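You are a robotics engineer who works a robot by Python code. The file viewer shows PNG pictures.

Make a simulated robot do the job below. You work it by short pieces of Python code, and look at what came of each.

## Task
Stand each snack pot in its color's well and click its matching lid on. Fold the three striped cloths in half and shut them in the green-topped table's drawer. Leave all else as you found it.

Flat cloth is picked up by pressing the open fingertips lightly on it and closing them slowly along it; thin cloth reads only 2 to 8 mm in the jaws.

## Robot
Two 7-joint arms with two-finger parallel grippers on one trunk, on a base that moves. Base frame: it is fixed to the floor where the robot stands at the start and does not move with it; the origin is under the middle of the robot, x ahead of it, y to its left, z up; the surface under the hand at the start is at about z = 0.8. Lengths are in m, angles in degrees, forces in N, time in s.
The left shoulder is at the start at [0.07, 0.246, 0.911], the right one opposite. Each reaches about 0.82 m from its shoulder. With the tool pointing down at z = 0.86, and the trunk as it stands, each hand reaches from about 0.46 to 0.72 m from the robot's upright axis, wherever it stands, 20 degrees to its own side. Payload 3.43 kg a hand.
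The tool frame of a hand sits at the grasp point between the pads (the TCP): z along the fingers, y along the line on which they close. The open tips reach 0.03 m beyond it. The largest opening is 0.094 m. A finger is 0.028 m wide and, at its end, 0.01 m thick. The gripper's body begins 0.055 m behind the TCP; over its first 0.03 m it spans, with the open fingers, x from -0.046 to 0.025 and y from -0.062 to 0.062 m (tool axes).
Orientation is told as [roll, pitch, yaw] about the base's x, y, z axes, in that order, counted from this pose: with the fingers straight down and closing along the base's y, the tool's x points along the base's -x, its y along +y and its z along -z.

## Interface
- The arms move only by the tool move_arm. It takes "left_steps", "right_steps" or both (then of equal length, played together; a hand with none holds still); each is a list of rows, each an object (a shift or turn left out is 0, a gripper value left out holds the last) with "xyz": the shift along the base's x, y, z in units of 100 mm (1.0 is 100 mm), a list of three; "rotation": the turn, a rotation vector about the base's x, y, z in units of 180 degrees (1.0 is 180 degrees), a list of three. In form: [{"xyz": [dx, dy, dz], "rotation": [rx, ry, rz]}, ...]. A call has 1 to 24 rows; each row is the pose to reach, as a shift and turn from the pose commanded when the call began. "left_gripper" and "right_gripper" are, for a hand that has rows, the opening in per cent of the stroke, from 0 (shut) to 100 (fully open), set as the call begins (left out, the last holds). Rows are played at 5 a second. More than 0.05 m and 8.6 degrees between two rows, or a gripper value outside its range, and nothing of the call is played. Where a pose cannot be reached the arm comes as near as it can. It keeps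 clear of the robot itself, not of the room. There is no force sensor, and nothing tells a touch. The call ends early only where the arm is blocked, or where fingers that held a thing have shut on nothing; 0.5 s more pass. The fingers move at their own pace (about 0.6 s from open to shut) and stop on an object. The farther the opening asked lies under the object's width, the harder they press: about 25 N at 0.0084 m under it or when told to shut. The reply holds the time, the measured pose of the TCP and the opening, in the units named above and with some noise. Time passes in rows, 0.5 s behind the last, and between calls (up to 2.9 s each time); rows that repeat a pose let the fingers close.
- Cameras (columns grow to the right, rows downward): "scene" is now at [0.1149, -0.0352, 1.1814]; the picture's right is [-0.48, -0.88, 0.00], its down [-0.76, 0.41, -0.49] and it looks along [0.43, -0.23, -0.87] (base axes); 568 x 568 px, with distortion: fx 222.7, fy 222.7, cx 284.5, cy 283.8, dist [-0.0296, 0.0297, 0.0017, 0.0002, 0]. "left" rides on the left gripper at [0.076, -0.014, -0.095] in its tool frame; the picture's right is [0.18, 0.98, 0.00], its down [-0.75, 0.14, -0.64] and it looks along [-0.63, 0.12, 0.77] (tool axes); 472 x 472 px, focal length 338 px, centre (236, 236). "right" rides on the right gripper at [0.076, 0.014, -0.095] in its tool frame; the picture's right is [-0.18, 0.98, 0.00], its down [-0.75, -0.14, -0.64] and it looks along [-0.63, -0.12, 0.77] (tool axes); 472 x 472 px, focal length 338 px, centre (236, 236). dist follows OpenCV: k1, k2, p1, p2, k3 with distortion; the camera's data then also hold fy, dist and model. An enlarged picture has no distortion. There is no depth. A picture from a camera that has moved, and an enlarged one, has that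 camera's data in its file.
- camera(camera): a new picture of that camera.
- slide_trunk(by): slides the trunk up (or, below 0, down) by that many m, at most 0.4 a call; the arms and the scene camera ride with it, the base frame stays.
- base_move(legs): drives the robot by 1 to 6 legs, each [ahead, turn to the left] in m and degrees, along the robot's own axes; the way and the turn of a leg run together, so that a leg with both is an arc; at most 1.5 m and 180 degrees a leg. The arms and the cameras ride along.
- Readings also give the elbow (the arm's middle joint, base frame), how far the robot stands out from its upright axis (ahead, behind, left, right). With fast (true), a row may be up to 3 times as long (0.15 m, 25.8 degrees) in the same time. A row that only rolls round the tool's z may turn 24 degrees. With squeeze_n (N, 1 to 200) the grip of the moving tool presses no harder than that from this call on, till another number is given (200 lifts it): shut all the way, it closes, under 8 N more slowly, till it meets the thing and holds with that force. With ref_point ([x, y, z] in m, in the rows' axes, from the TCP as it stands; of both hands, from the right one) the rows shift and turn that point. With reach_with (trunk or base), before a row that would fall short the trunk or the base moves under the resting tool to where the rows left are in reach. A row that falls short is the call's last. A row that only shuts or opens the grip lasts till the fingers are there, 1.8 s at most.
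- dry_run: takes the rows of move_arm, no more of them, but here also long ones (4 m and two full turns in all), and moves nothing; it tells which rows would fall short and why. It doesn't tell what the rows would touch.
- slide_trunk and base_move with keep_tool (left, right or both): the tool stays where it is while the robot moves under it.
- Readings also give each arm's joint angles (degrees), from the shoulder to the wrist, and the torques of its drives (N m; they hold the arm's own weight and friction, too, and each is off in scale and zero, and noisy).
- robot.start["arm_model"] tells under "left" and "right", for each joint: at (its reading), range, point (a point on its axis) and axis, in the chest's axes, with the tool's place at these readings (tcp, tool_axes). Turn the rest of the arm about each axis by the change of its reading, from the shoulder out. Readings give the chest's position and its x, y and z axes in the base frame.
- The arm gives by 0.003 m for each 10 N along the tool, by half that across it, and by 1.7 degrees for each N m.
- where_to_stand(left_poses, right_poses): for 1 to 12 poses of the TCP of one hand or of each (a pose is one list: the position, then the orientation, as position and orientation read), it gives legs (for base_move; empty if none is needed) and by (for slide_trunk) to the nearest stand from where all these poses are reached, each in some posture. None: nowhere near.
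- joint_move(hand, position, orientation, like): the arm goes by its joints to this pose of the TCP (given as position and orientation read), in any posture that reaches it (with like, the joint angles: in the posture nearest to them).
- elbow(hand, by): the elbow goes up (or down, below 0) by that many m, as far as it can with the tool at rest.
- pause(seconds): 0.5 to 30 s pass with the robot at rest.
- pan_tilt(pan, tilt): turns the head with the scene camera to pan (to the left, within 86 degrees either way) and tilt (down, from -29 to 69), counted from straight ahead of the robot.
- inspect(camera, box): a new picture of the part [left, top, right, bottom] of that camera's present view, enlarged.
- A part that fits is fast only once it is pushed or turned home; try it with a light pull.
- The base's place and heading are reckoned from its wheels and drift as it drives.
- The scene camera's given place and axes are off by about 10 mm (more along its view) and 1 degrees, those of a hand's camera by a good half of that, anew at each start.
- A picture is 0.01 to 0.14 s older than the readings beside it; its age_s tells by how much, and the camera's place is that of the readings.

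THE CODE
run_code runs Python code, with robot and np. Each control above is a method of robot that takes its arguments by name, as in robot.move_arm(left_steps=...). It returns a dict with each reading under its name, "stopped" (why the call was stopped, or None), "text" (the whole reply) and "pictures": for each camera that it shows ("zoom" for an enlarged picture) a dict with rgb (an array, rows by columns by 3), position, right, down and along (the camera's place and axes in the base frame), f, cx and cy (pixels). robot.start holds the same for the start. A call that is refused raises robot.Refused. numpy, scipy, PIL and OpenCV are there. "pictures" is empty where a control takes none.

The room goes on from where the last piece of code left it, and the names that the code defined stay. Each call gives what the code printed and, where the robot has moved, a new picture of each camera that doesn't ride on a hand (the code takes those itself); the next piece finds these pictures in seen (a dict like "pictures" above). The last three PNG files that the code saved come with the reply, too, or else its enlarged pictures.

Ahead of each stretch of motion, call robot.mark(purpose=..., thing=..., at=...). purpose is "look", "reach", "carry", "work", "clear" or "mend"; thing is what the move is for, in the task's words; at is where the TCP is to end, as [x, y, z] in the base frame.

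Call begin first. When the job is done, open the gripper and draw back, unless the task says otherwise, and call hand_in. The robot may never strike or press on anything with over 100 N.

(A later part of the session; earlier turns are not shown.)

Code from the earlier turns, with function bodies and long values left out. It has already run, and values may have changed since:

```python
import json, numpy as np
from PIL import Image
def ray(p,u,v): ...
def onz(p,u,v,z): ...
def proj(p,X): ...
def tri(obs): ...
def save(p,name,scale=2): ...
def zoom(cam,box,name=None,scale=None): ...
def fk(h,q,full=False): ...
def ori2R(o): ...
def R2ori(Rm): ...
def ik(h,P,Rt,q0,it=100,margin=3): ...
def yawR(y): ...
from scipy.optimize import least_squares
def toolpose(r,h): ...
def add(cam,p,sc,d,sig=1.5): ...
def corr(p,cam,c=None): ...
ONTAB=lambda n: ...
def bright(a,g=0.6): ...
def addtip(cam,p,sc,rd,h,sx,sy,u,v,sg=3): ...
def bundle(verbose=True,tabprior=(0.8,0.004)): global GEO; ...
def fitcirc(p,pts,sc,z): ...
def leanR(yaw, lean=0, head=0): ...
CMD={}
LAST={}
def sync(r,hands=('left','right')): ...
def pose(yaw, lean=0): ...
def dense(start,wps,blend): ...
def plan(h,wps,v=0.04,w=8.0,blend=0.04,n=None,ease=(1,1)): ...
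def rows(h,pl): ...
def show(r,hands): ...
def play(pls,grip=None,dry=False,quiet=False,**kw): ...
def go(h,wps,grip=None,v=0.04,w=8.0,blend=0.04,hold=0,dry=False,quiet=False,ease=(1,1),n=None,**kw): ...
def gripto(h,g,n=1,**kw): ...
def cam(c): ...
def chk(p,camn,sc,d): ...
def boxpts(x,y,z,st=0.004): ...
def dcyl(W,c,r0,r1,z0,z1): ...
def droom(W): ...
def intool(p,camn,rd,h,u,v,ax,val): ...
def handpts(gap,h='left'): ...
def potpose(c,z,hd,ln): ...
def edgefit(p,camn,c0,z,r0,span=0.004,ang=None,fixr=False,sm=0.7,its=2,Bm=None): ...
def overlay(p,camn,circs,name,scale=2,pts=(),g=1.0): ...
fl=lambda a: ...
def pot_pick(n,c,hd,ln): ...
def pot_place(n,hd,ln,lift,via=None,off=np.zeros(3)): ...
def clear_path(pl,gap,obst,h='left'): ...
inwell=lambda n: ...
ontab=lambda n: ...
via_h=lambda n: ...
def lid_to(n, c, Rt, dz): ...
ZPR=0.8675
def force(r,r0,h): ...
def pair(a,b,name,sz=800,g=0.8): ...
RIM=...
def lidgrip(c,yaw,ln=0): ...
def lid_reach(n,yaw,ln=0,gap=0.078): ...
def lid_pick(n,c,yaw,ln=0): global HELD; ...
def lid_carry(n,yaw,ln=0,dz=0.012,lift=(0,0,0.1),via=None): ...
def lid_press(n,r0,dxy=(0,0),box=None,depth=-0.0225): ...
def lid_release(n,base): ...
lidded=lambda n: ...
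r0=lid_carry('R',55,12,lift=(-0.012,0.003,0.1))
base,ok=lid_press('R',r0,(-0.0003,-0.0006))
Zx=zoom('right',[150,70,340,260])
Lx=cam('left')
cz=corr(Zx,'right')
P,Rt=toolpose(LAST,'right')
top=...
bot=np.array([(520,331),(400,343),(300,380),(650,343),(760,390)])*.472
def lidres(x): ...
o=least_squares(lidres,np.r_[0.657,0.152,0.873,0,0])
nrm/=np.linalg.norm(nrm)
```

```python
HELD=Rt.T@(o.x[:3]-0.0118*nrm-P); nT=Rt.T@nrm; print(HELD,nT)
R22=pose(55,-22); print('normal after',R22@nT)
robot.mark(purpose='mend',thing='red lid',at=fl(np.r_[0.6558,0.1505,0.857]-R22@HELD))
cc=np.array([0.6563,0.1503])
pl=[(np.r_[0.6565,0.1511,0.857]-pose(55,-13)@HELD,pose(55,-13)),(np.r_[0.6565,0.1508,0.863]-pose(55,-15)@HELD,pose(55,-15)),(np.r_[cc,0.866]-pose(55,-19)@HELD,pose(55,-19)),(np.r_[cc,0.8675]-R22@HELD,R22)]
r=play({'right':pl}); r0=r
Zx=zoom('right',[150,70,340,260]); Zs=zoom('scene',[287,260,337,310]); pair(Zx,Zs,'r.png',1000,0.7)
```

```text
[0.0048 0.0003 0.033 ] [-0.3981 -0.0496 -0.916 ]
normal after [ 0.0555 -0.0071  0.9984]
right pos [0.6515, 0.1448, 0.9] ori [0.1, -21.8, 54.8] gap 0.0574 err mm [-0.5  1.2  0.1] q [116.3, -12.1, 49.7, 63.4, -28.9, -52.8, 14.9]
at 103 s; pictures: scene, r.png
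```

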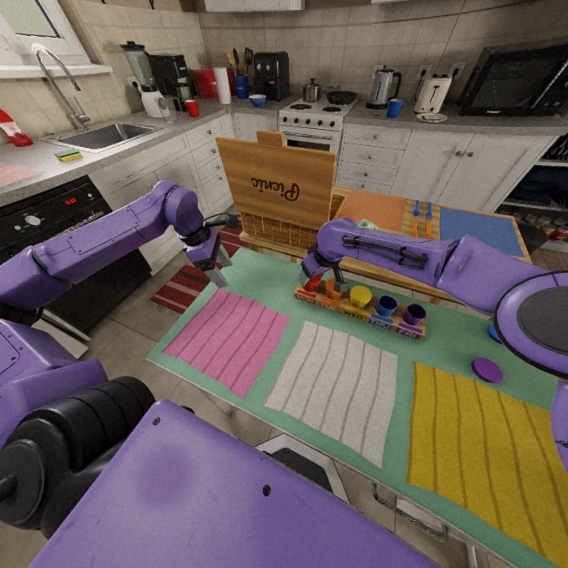

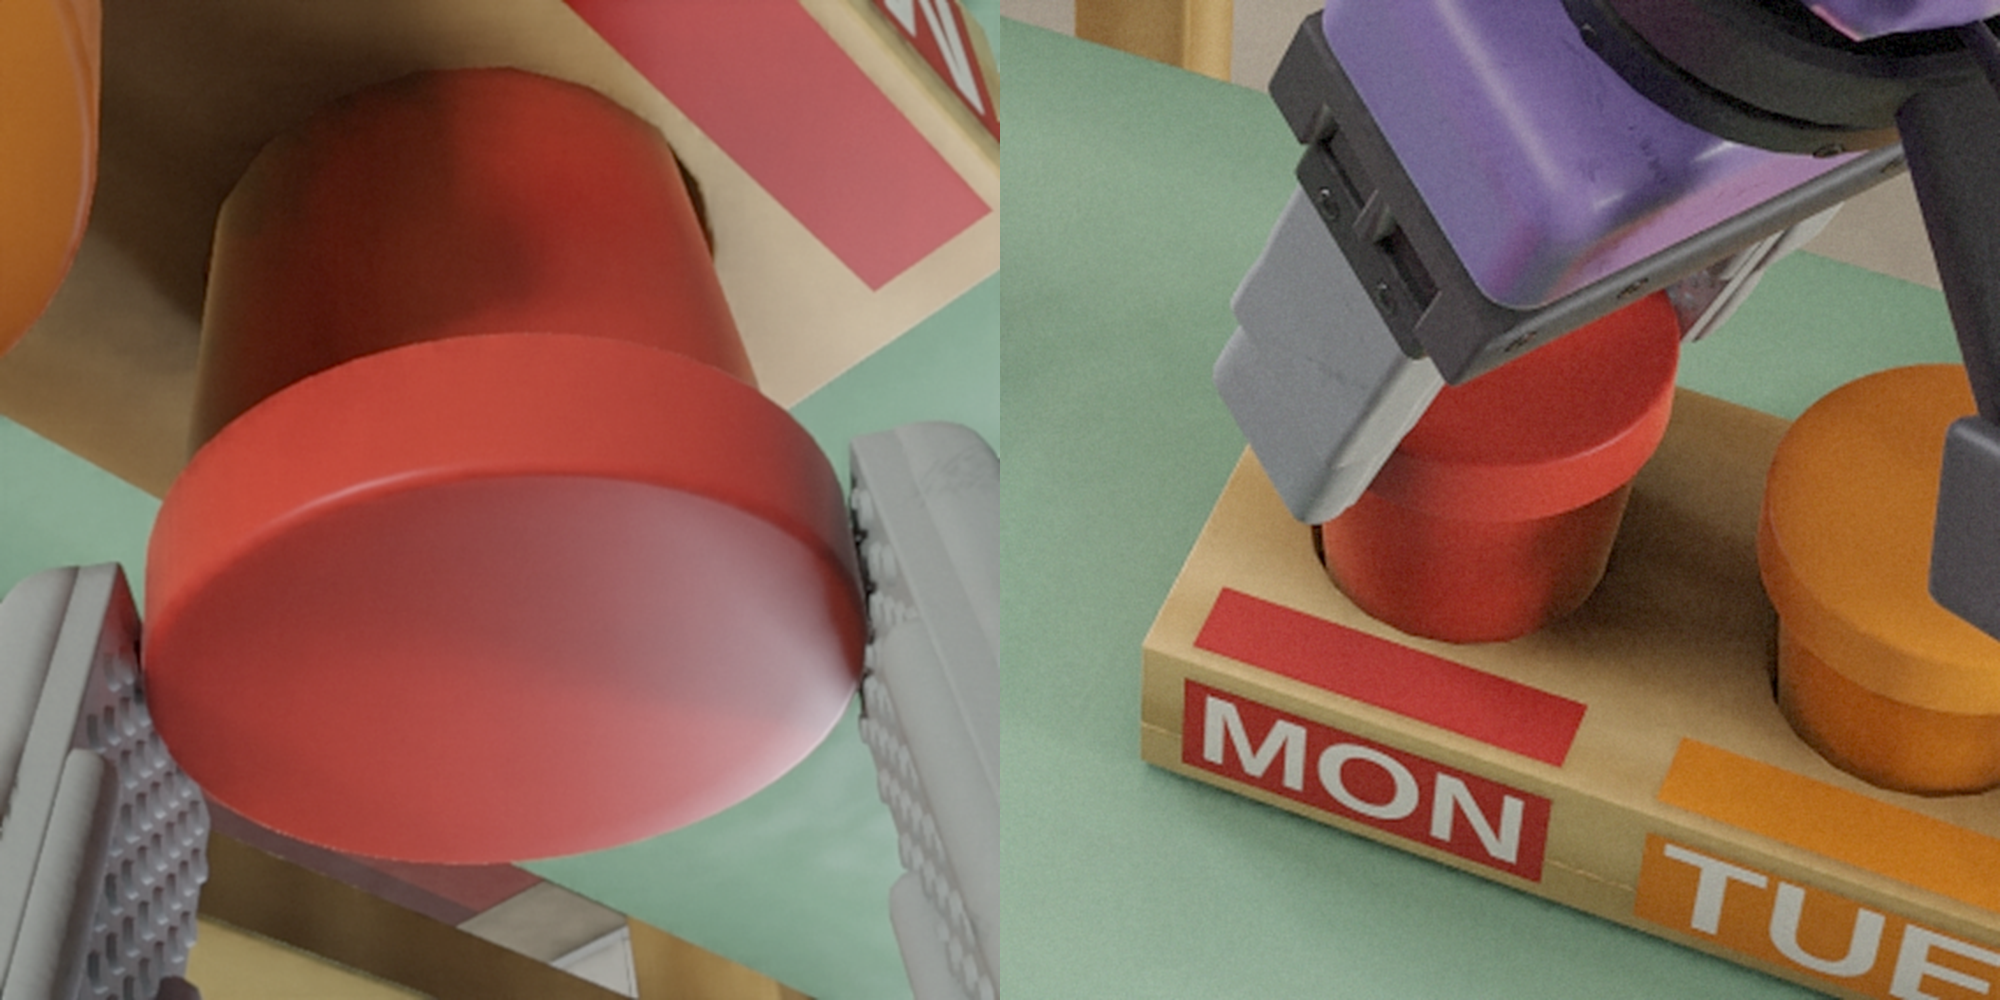

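```python
def silres(x,views):
    out=[]
    for c,pts,sc in views:
        for u,v in pts:
            o_,d=ray(c,u*sc,v*sc); t=np.linspace(0,0.9,9001); X=o_+np.outer(t,d); m=(X[:,2]>0.815)&(X[:,2]<0.87); X=X[m]
            out.append((np.linalg.norm(X[:,:2]-x[:2],axis=1)-np.interp(X[:,2],[0.812,0.8675],[0.0204,0.0253])-x[2]).min()*1000)
    return np.array(out)
cz=corr(Zx,'right')
o2=least_squares(silres,[0.657,0.152,0],args=([(cz,[(214,240),(203,330),(191,440),(680,180),(720,280),(758,380)],.472)],),x_scale=0.001); print(o2.x,o2.fun.round(2))
print('well near edge',fitcirc(cz,[(205,265),(220,205),(275,135),(350,88),(430,69),(510,68),(590,90),(660,130),(700,185),(716,245)],1000,0.8325))
P,Rt=toolpose(r,'right'); print('lid',P+Rt@HELD)
```

```text
[ 0.6474  0.1402 -0.0031] [-0.01  0.03 -0.02 -0.4   0.06  0.34]
well near edge (array([0.6565, 0.1513]), np.float64(0.024158336424964583), np.float64(0.00013667132763802692))
lid [0.6557 0.1514 0.8675]
at 103 s; pictures: none, as the robot has not moved
```

```python
Pc,Rc=CMD['right']; zh=-(Rc@HELD)[2]
base=np.r_[Pc[:2]+[0.0003,-0.0008],ZPR+zh-0.0006]
robot.mark(purpose='work',thing='red lid',at=fl(base-[0,0,0.01]))
r=play({'right':[(base+[0,0,dz],Rc) for dz in(-0.002,-0.005,-0.008,-0.011)]})
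print('F',force(r,r0,'right'),'depth',(r['right_position'][2]-zh-ZPR)*1000)
Zx=zoom('right',[150,70,340,260]); Zs=zoom('scene',[287,260,337,310]); pair(Zx,Zs,'r.png',1000,0.7)
```

```text
right pos [0.6517, 0.1433, 0.8917] ori [-0.1, -22.4, 55.3] gap 0.0574 err mm [-0.6  0.5  3.4] q [115.6, -12.1, 49.0, 63.9, -29.8, -50.8, 14.0]
F [-2.2 -1.  -6. ] depth -8.224844519010844
at 104 s; pictures: scene, r.png
```

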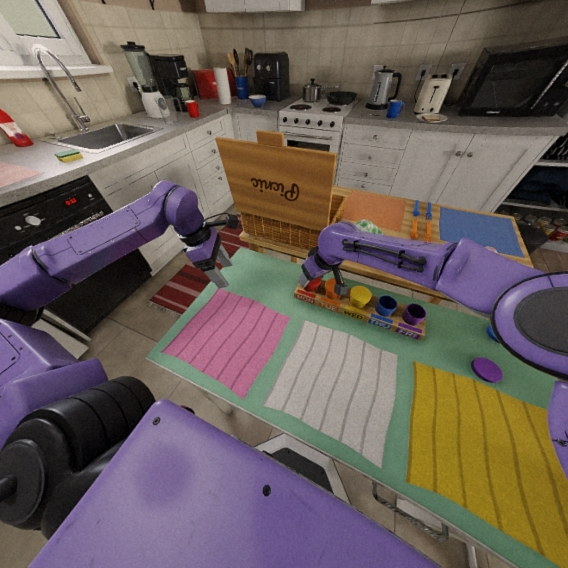

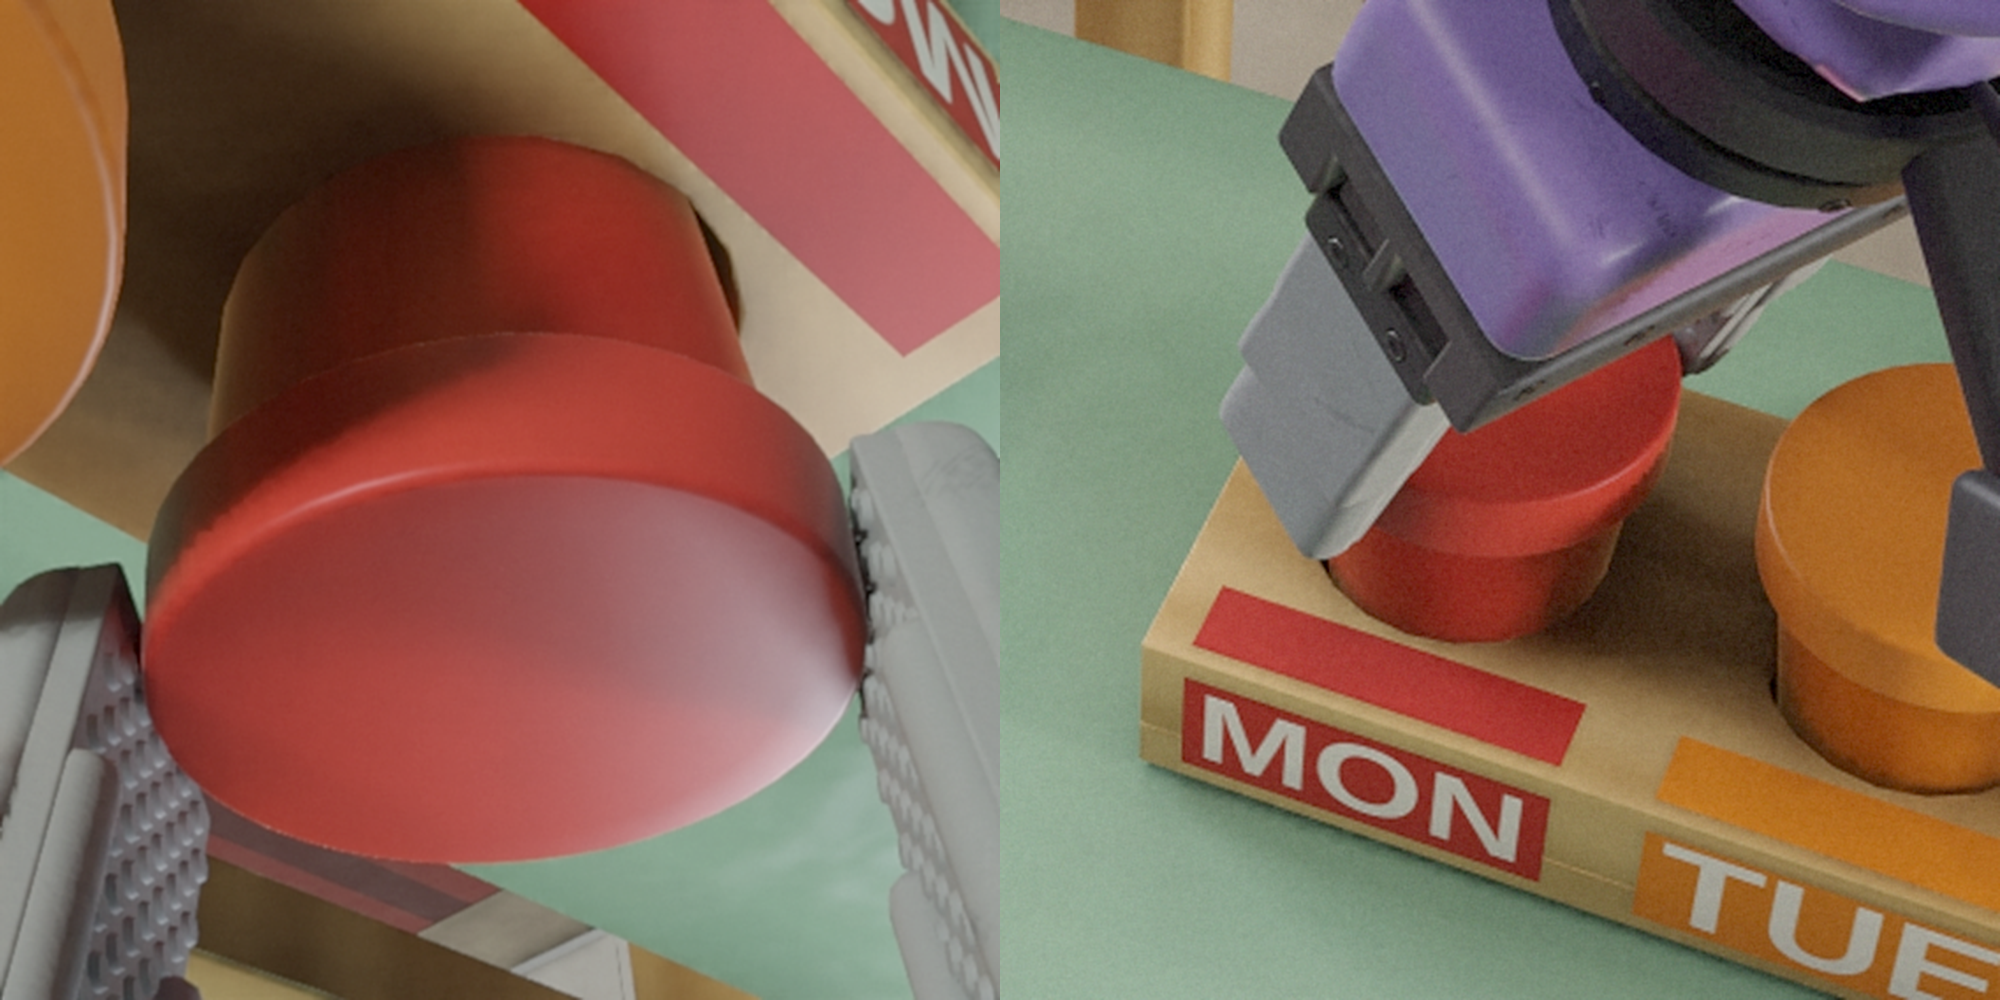

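```python
r=play({'right':[(base+[0,0,dz],Rc) for dz in(-0.015,-0.019,-0.023)]})
dep=(r['right_position'][2]-zh-ZPR)*1000; print('F',force(r,r0,'right'),'depth',dep)
Za=zoom('scene',[287,260,337,310]); Ra=zoom('right',[150,70,340,260])
if dep<-9.3:
    r=go('right',[(base+[0,0,-0.004],Rc)],v=0.008); print('pull F',force(r,r0,'right'),'depth',(r['right_position'][2]-zh-ZPR)*1000)
Zb=zoom('scene',[287,260,337,310]); Rb=zoom('right',[150,70,340,260]); pair(Za,Zb,'z1.png'); pair(Ra,Rb,'r.png')
```

```text
right pos [0.6516, 0.143, 0.89] ori [-0.7, -23.2, 55.4] gap 0.0575 err mm [-0.7  0.2 13.7] q [115.6, -12.2, 48.4, 64.3, -30.6, -49.2, 13.9]
F [ -3.2  -2.4 -27.5] depth -9.924844519010879
right pos [0.6514, 0.1435, 0.8954] ori [0.0, -22.2, 55.2] gap 0.0574 err mm [-0.9  0.7  0.1] q [116.2, -12.1, 49.0, 64.0, -29.0, -51.4, 13.9]
pull F [-1.8 -1.9  0.4] depth -4.524844519010918
at 107 s; pictures: scene, z1.png, r.png
```

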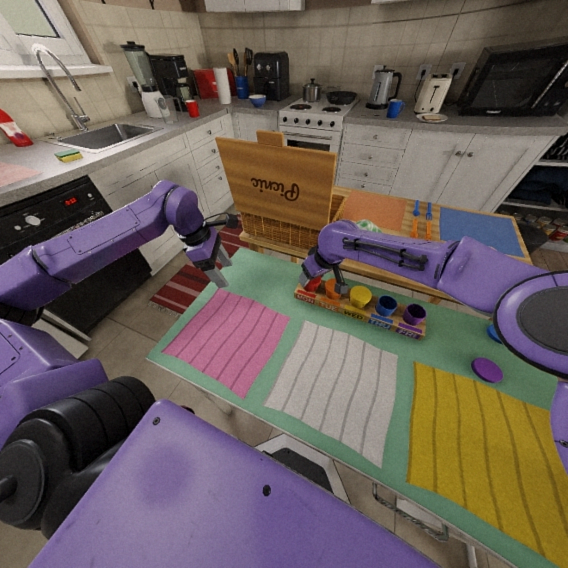

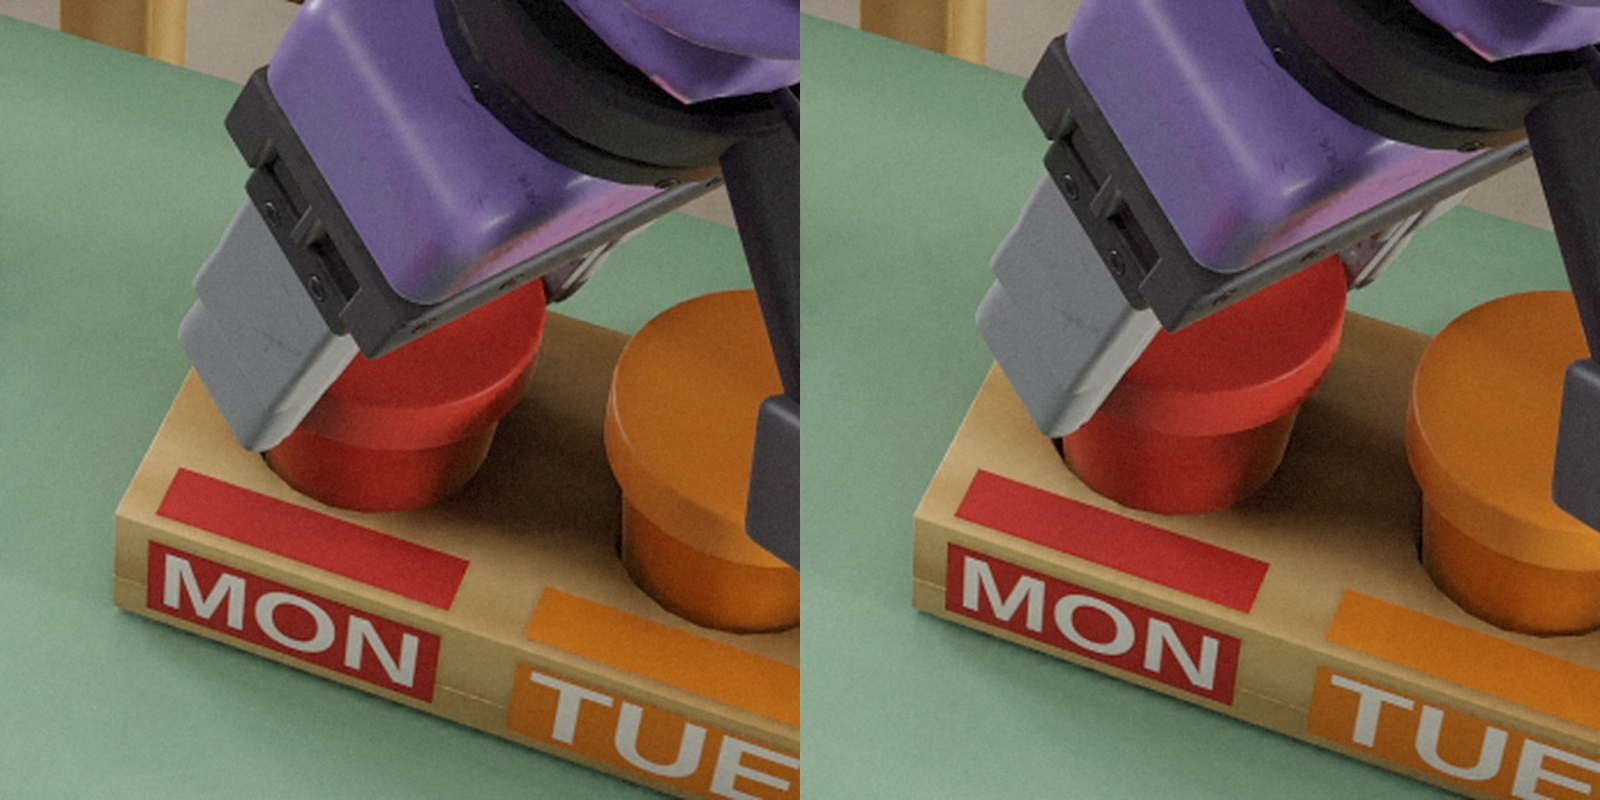

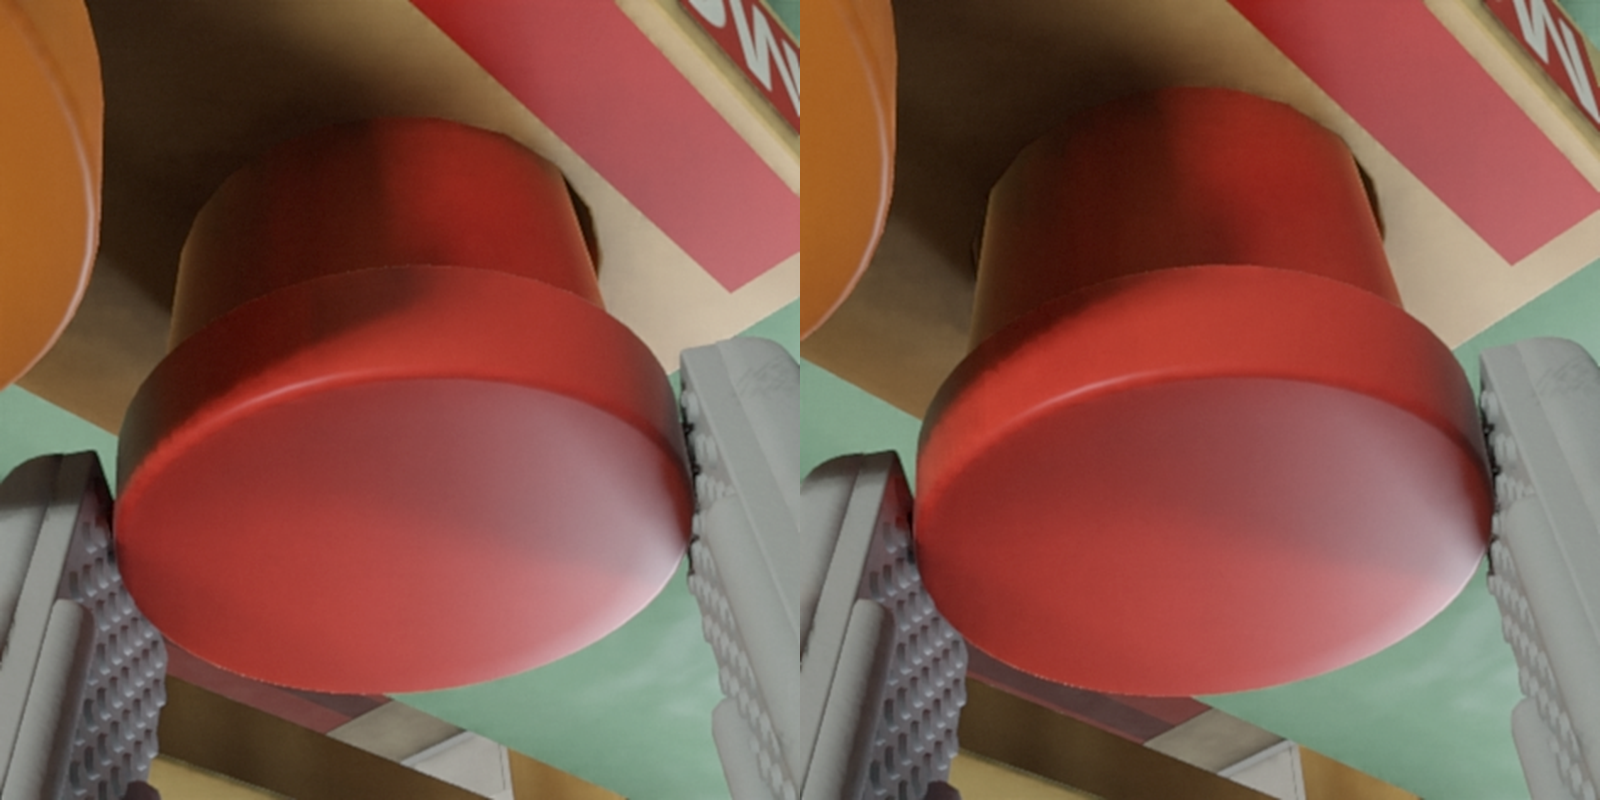

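```python
lid_release('R',base)
RIM['B']=np.array([0.6571,-0.0745])
c=lid_reach('B',25,0,gap=0.076); Rx=lid_pick('B',c,25); r0=lid_carry('B',75,0,dz=0.016,lift=(-0.015,0.003,0.1))
```

```text
dry 17 rows: every row is in reach
right pos [0.7223, -0.3852, 0.871] ori [-0.2, -0.1, 25.2] gap 0.0764 err mm [-0.7  0.1  0.5] q [114.1, 30.8, 29.7, 54.7, -19.7, -81.4, 1.2]
lid (array([ 0.7221, -0.3843]), 0.0298, 0.8918918918918919) (array([ 0.722 , -0.3845]), np.float64(0.029926842980833073), 0.8518518518518519) [ 0.723  -0.3853]
right pos [0.7221, -0.3844, 0.8307] ori [-0.2, 0.0, 25.2] gap 0.0574 err mm [-0.4  0.2  0.2] q [109.5, 30.1, 29.3, 53.6, -20.8, -76.5, -0.9]
held (array([ 0.7222, -0.384 ]), 0.0298, 0.9655172413793104) [-0.0003  0.0004  0.0322]
dry 12 rows: every row is in reach
right pos [0.658, -0.0748, 0.9159] ori [0.0, -0.1, 75.1] gap 0.0574 err mm [-0.   0.4  0.2] q [121.4, 10.9, 46.5, 75.9, -25.0, -80.2, -8.2]
lid now [ 0.6579 -0.0744  0.8837] rim [ 0.6571 -0.0745]
at 117 s; pictures: scene, r0.png, r.png
```

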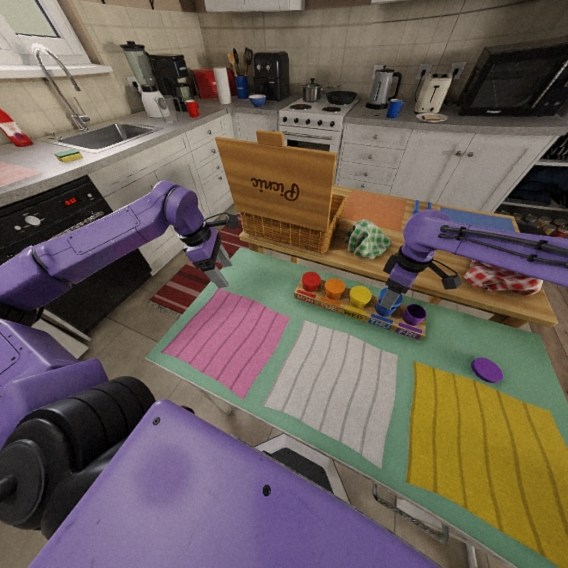

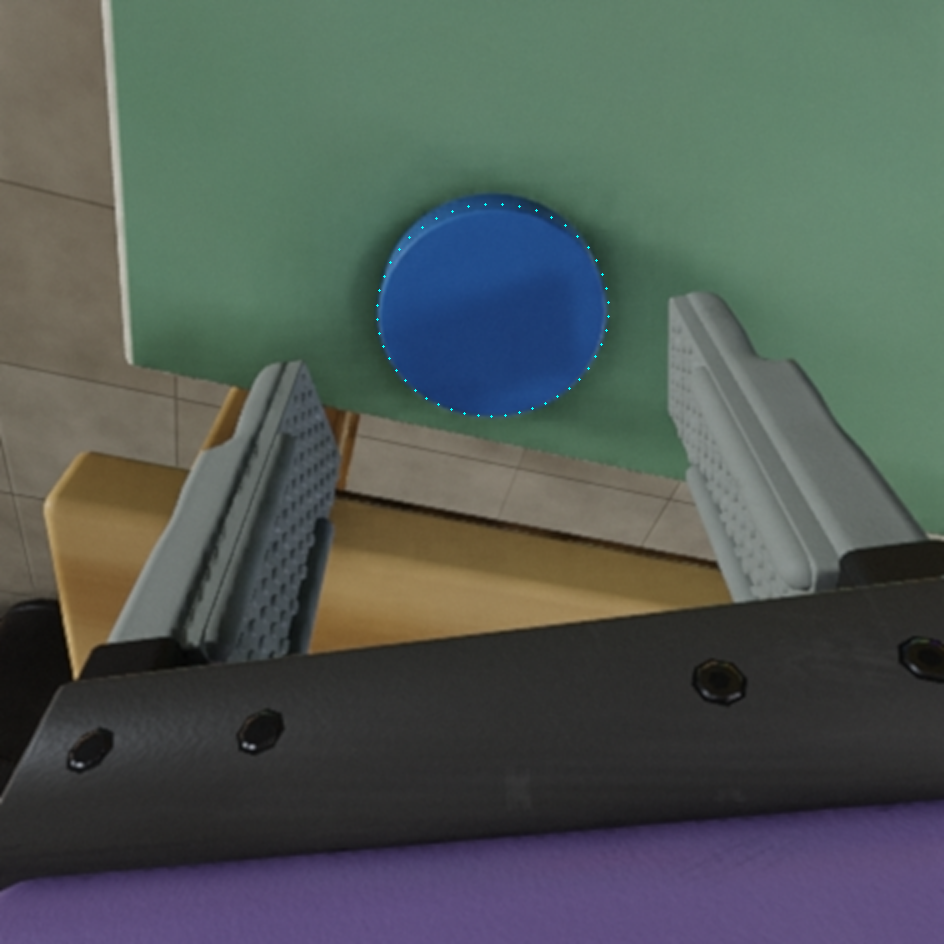

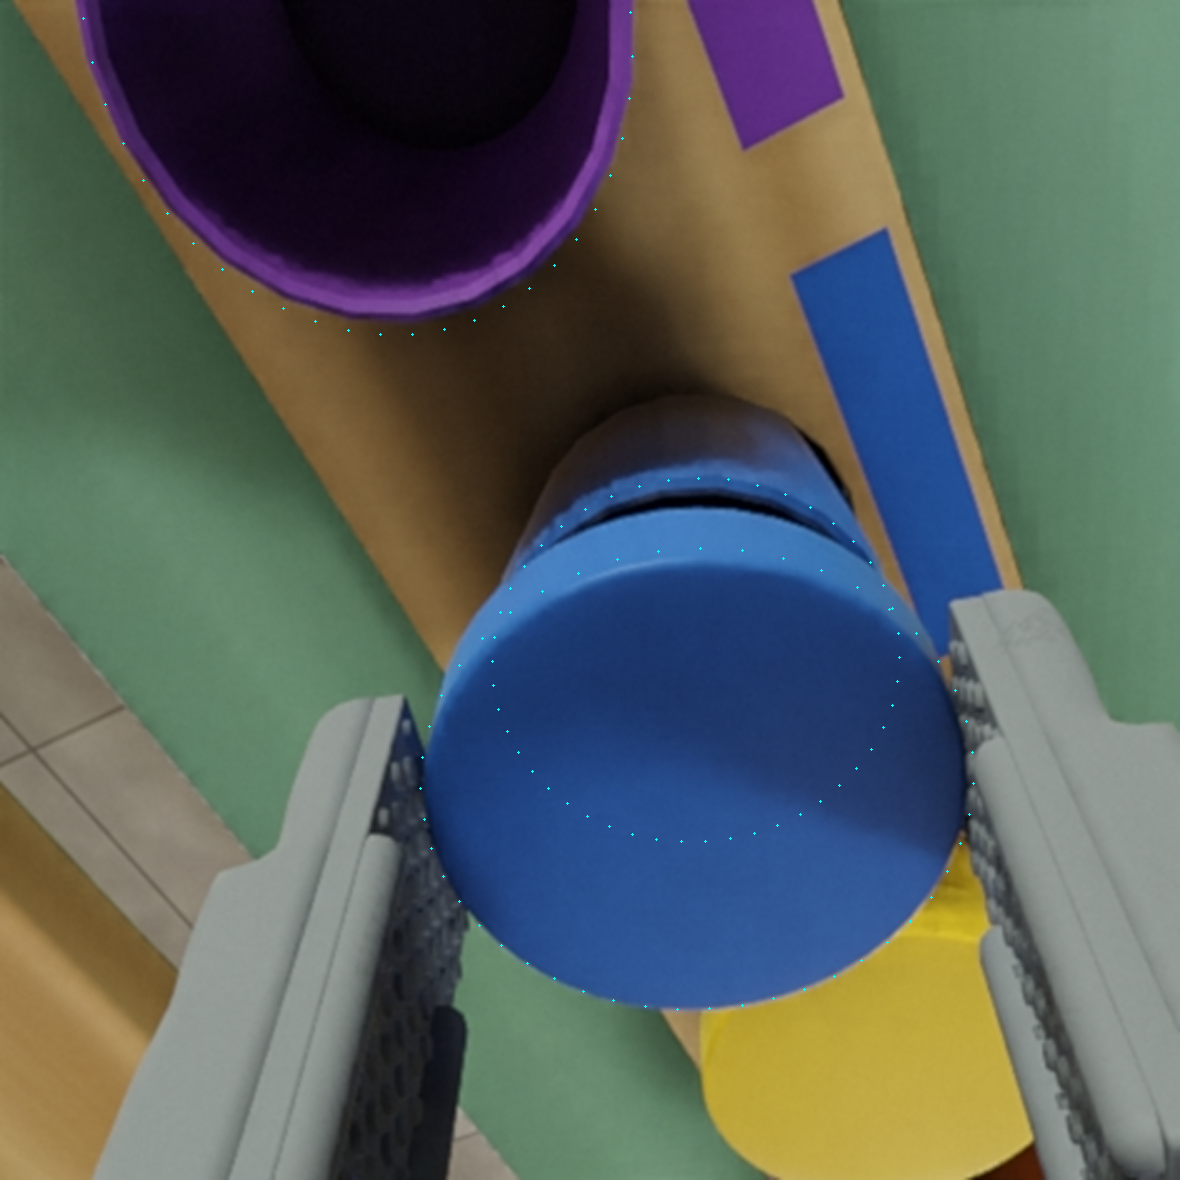

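```python
Zx=zoom('right',[70,0,370,300]); e=edgefit(Zx,'right',RIM['P']+[0,-0.001],ZPR,0.0253,ang=range(0,170,3),span=0.002); print(e); RIM['P']=e[0]
base,ok=lid_press('B',r0,(-0.0005,-0.0005))
```

```text
(array([ 0.6576, -0.1491]), np.float64(0.02531829129553049), 1.0)
right pos [0.6568, -0.0748, 0.8897] ori [-0.4, -0.2, 75.1] gap 0.0574 err mm [-0.7  0.9 13.1] q [118.9, 10.1, 45.0, 75.8, -27.4, -76.2, -9.4]
F [ -1.2   0.1 -24.9] depth -9.998815798555437
right pos [0.6569, -0.075, 0.895] ori [0.0, -0.1, 75.1] gap 0.0574 err mm [-0.6  0.7 -0.1] q [120.0, 10.3, 45.0, 76.3, -26.3, -77.0, -9.2]
pull F [-0.6  0.1  1.3] depth -4.698815798555467
at 120 s; pictures: scene, z1.png, r.png
```

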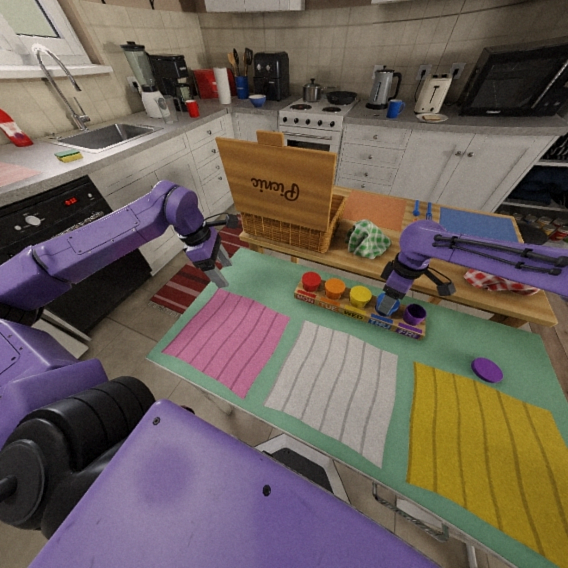

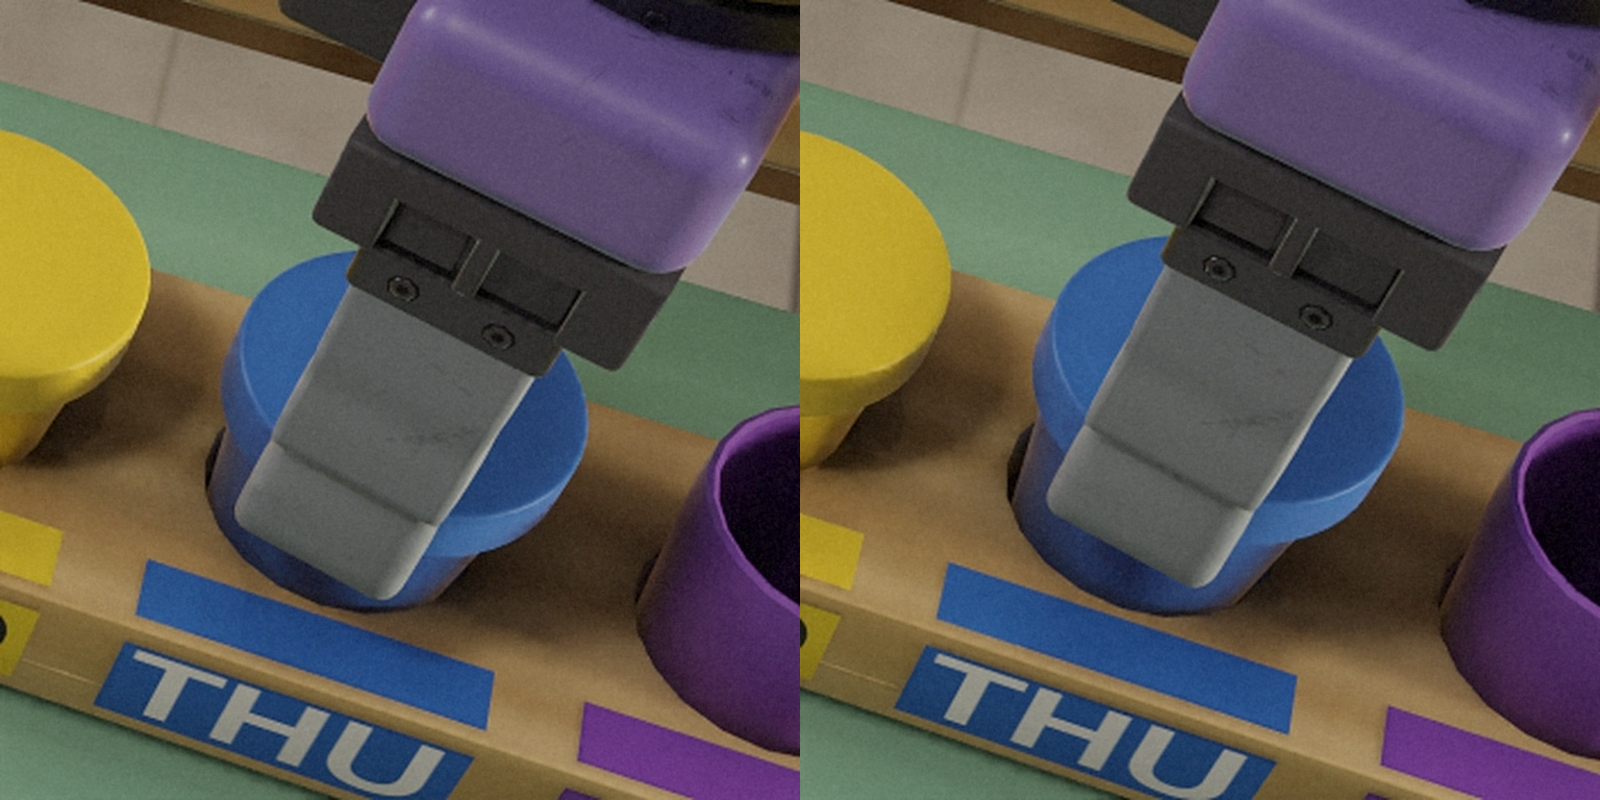

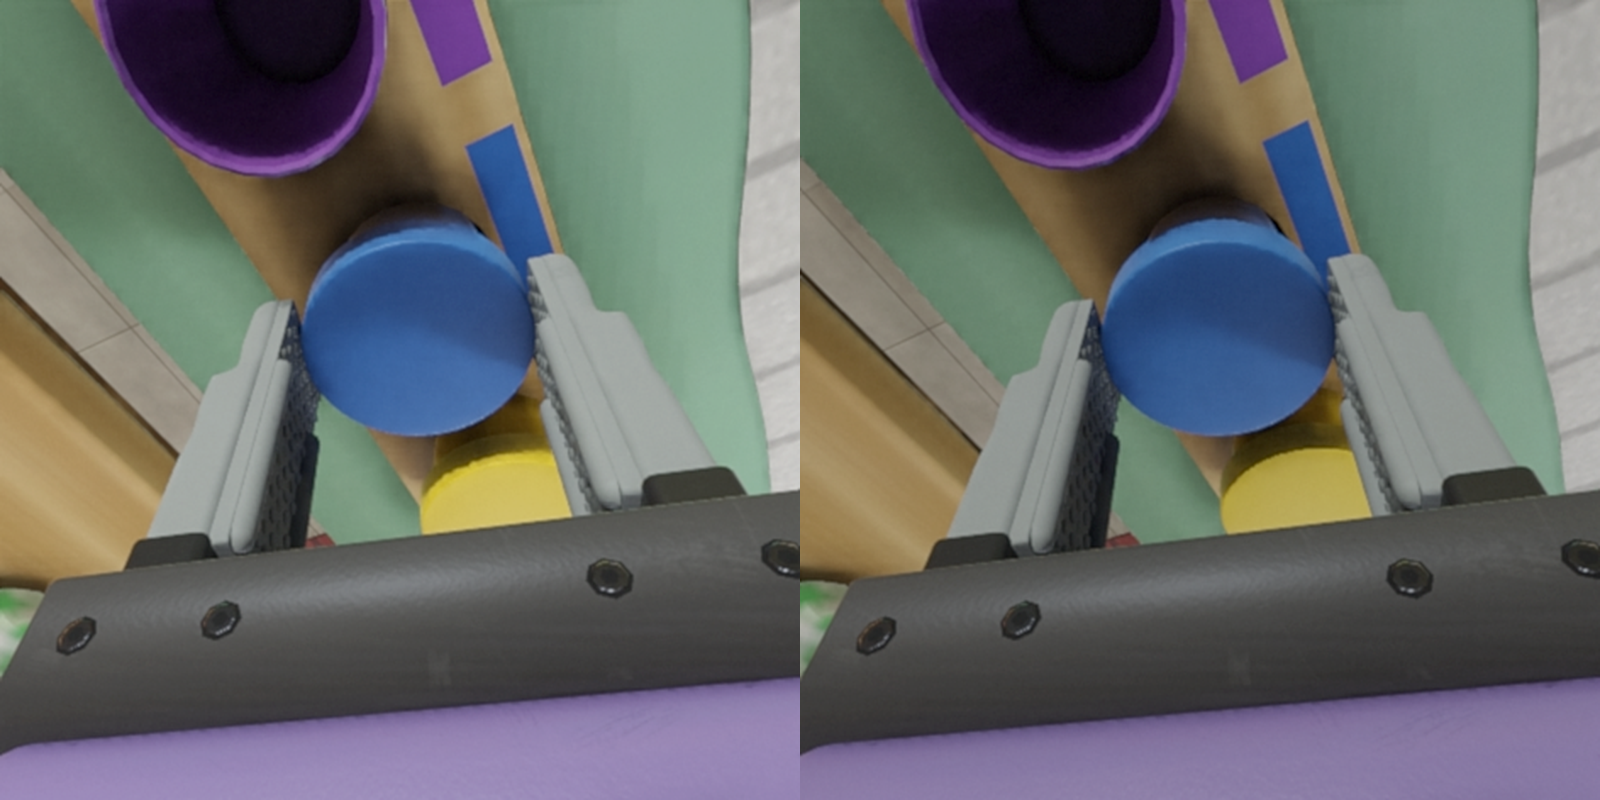

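```python
lid_release('B',base)
c=lid_reach('P',20,0,gap=0.075); Rx=lid_pick('P',c,20); r0=lid_carry('P',65,0,dz=0.016,lift=(0.005,0.003,0.095))
```

```text
dry 12 rows: every row is in reach
right pos [0.5942, -0.3368, 0.8711] ori [0.0, -0.2, 20.3] gap 0.0734 err mm [-0.5  0.5  0.6] q [140.6, 40.2, 15.9, 100.4, -35.5, -64.3, 20.3]
lid (array([ 0.5942, -0.3363]), 0.0298, 1.0) (array([ 0.5942, -0.3365]), np.float64(0.0297930770953357), 0.9814814814814815) [ 0.5947 -0.3373]
right pos [0.5944, -0.3361, 0.8313] ori [-0.1, -0.1, 19.8] gap 0.0573 err mm [-0.2  0.5  0.8] q [135.0, 39.0, 15.7, 99.5, -38.5, -58.2, 19.7]
held (array([ 0.5942, -0.3361]), 0.0298, 1.0) [0.0002 0.0002 0.0328]
dry 11 rows: every row is in reach
right pos [0.6578, -0.1488, 0.9166] ori [-0.2, -0.2, 65.0] gap 0.0573 err mm [-0.7  0.6  0.3] q [125.6, 19.7, 40.9, 82.3, -26.4, -77.5, -4.8]
lid now [ 0.6578 -0.1489  0.8838] rim [ 0.6576 -0.1491]
at 129 s; pictures: scene, r0.png, r.png
```

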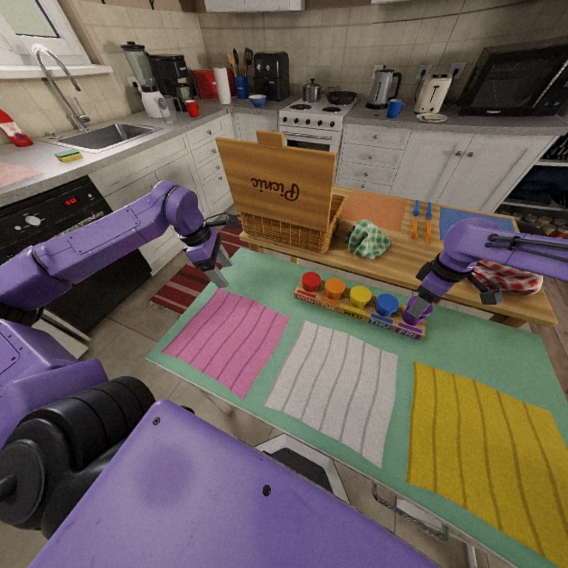

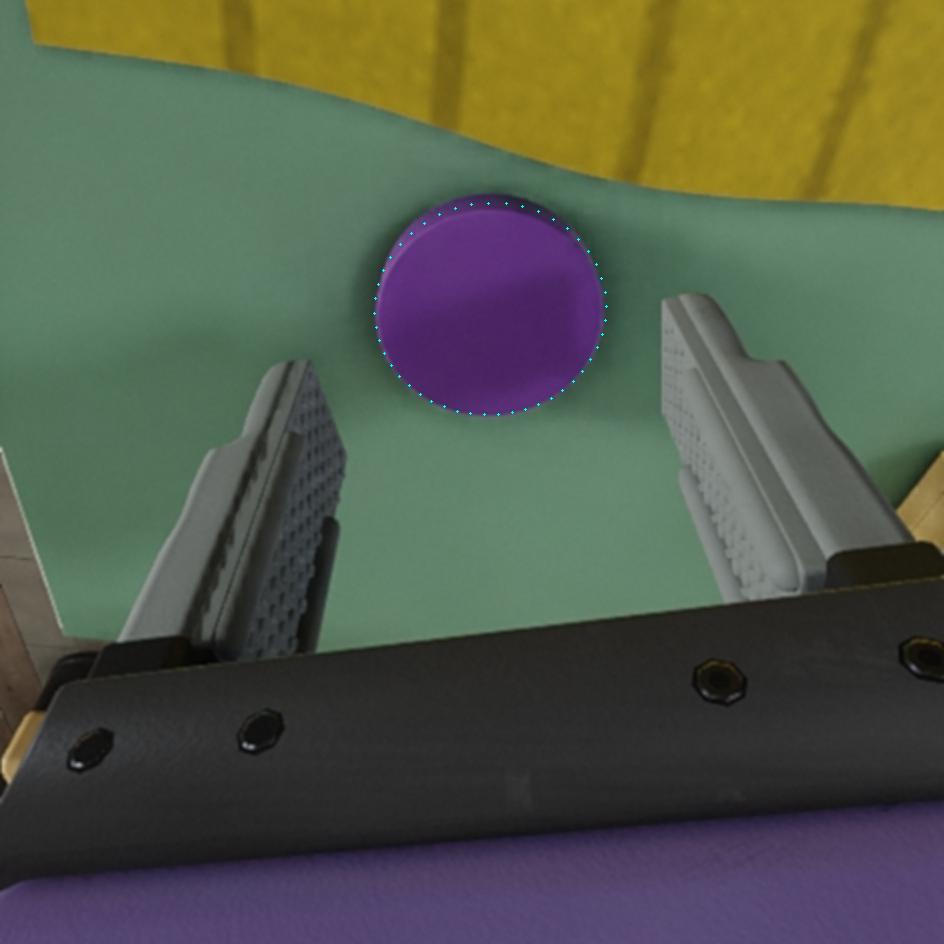

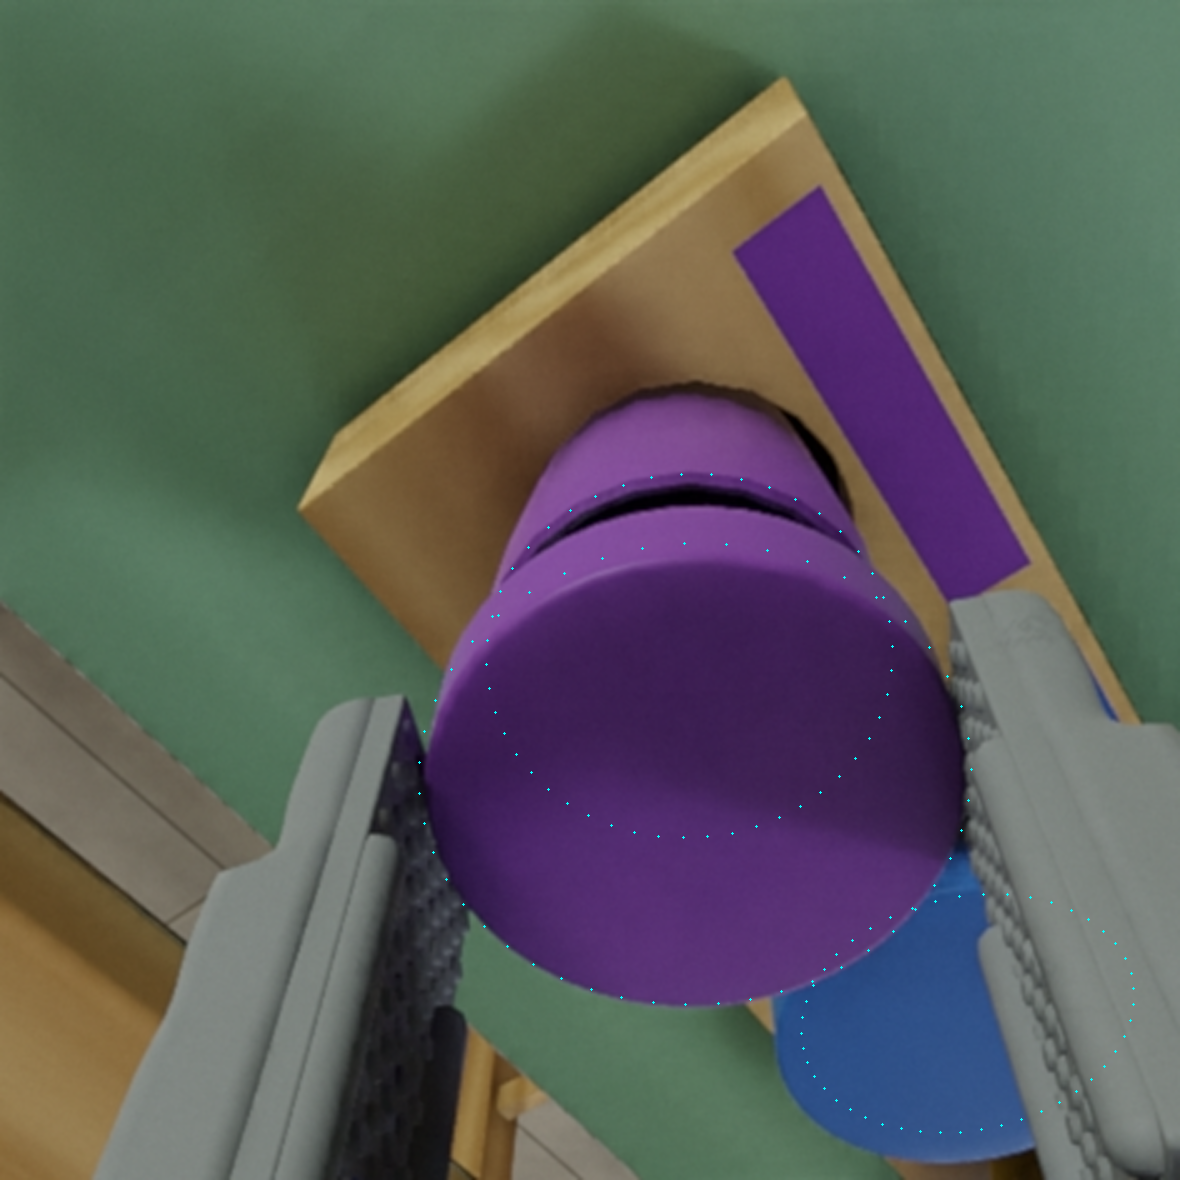

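```python
base,ok=lid_press('P',r0,(-0.0003,-0.0009),depth=-0.023)
```

```text
right pos [0.6571, -0.1492, 0.8902] ori [-0.6, -0.3, 65.0] gap 0.0573 err mm [-1.1  1.1 13.5] q [123.0, 19.0, 39.6, 82.2, -28.9, -73.3, -6.0]
F [ -4.1   0.2 -23. ] depth -10.099449425308048
right pos [0.658, -0.1495, 0.8958] ori [-0.2, -0.1, 65.0] gap 0.0573 err mm [-0.2  0.8  0.1] q [124.1, 19.1, 39.5, 82.5, -27.8, -74.3, -5.9]
pull F [-2.1 -0.3  2.8] depth -4.499449425308
at 132 s; pictures: scene, z1.png, r.png
```

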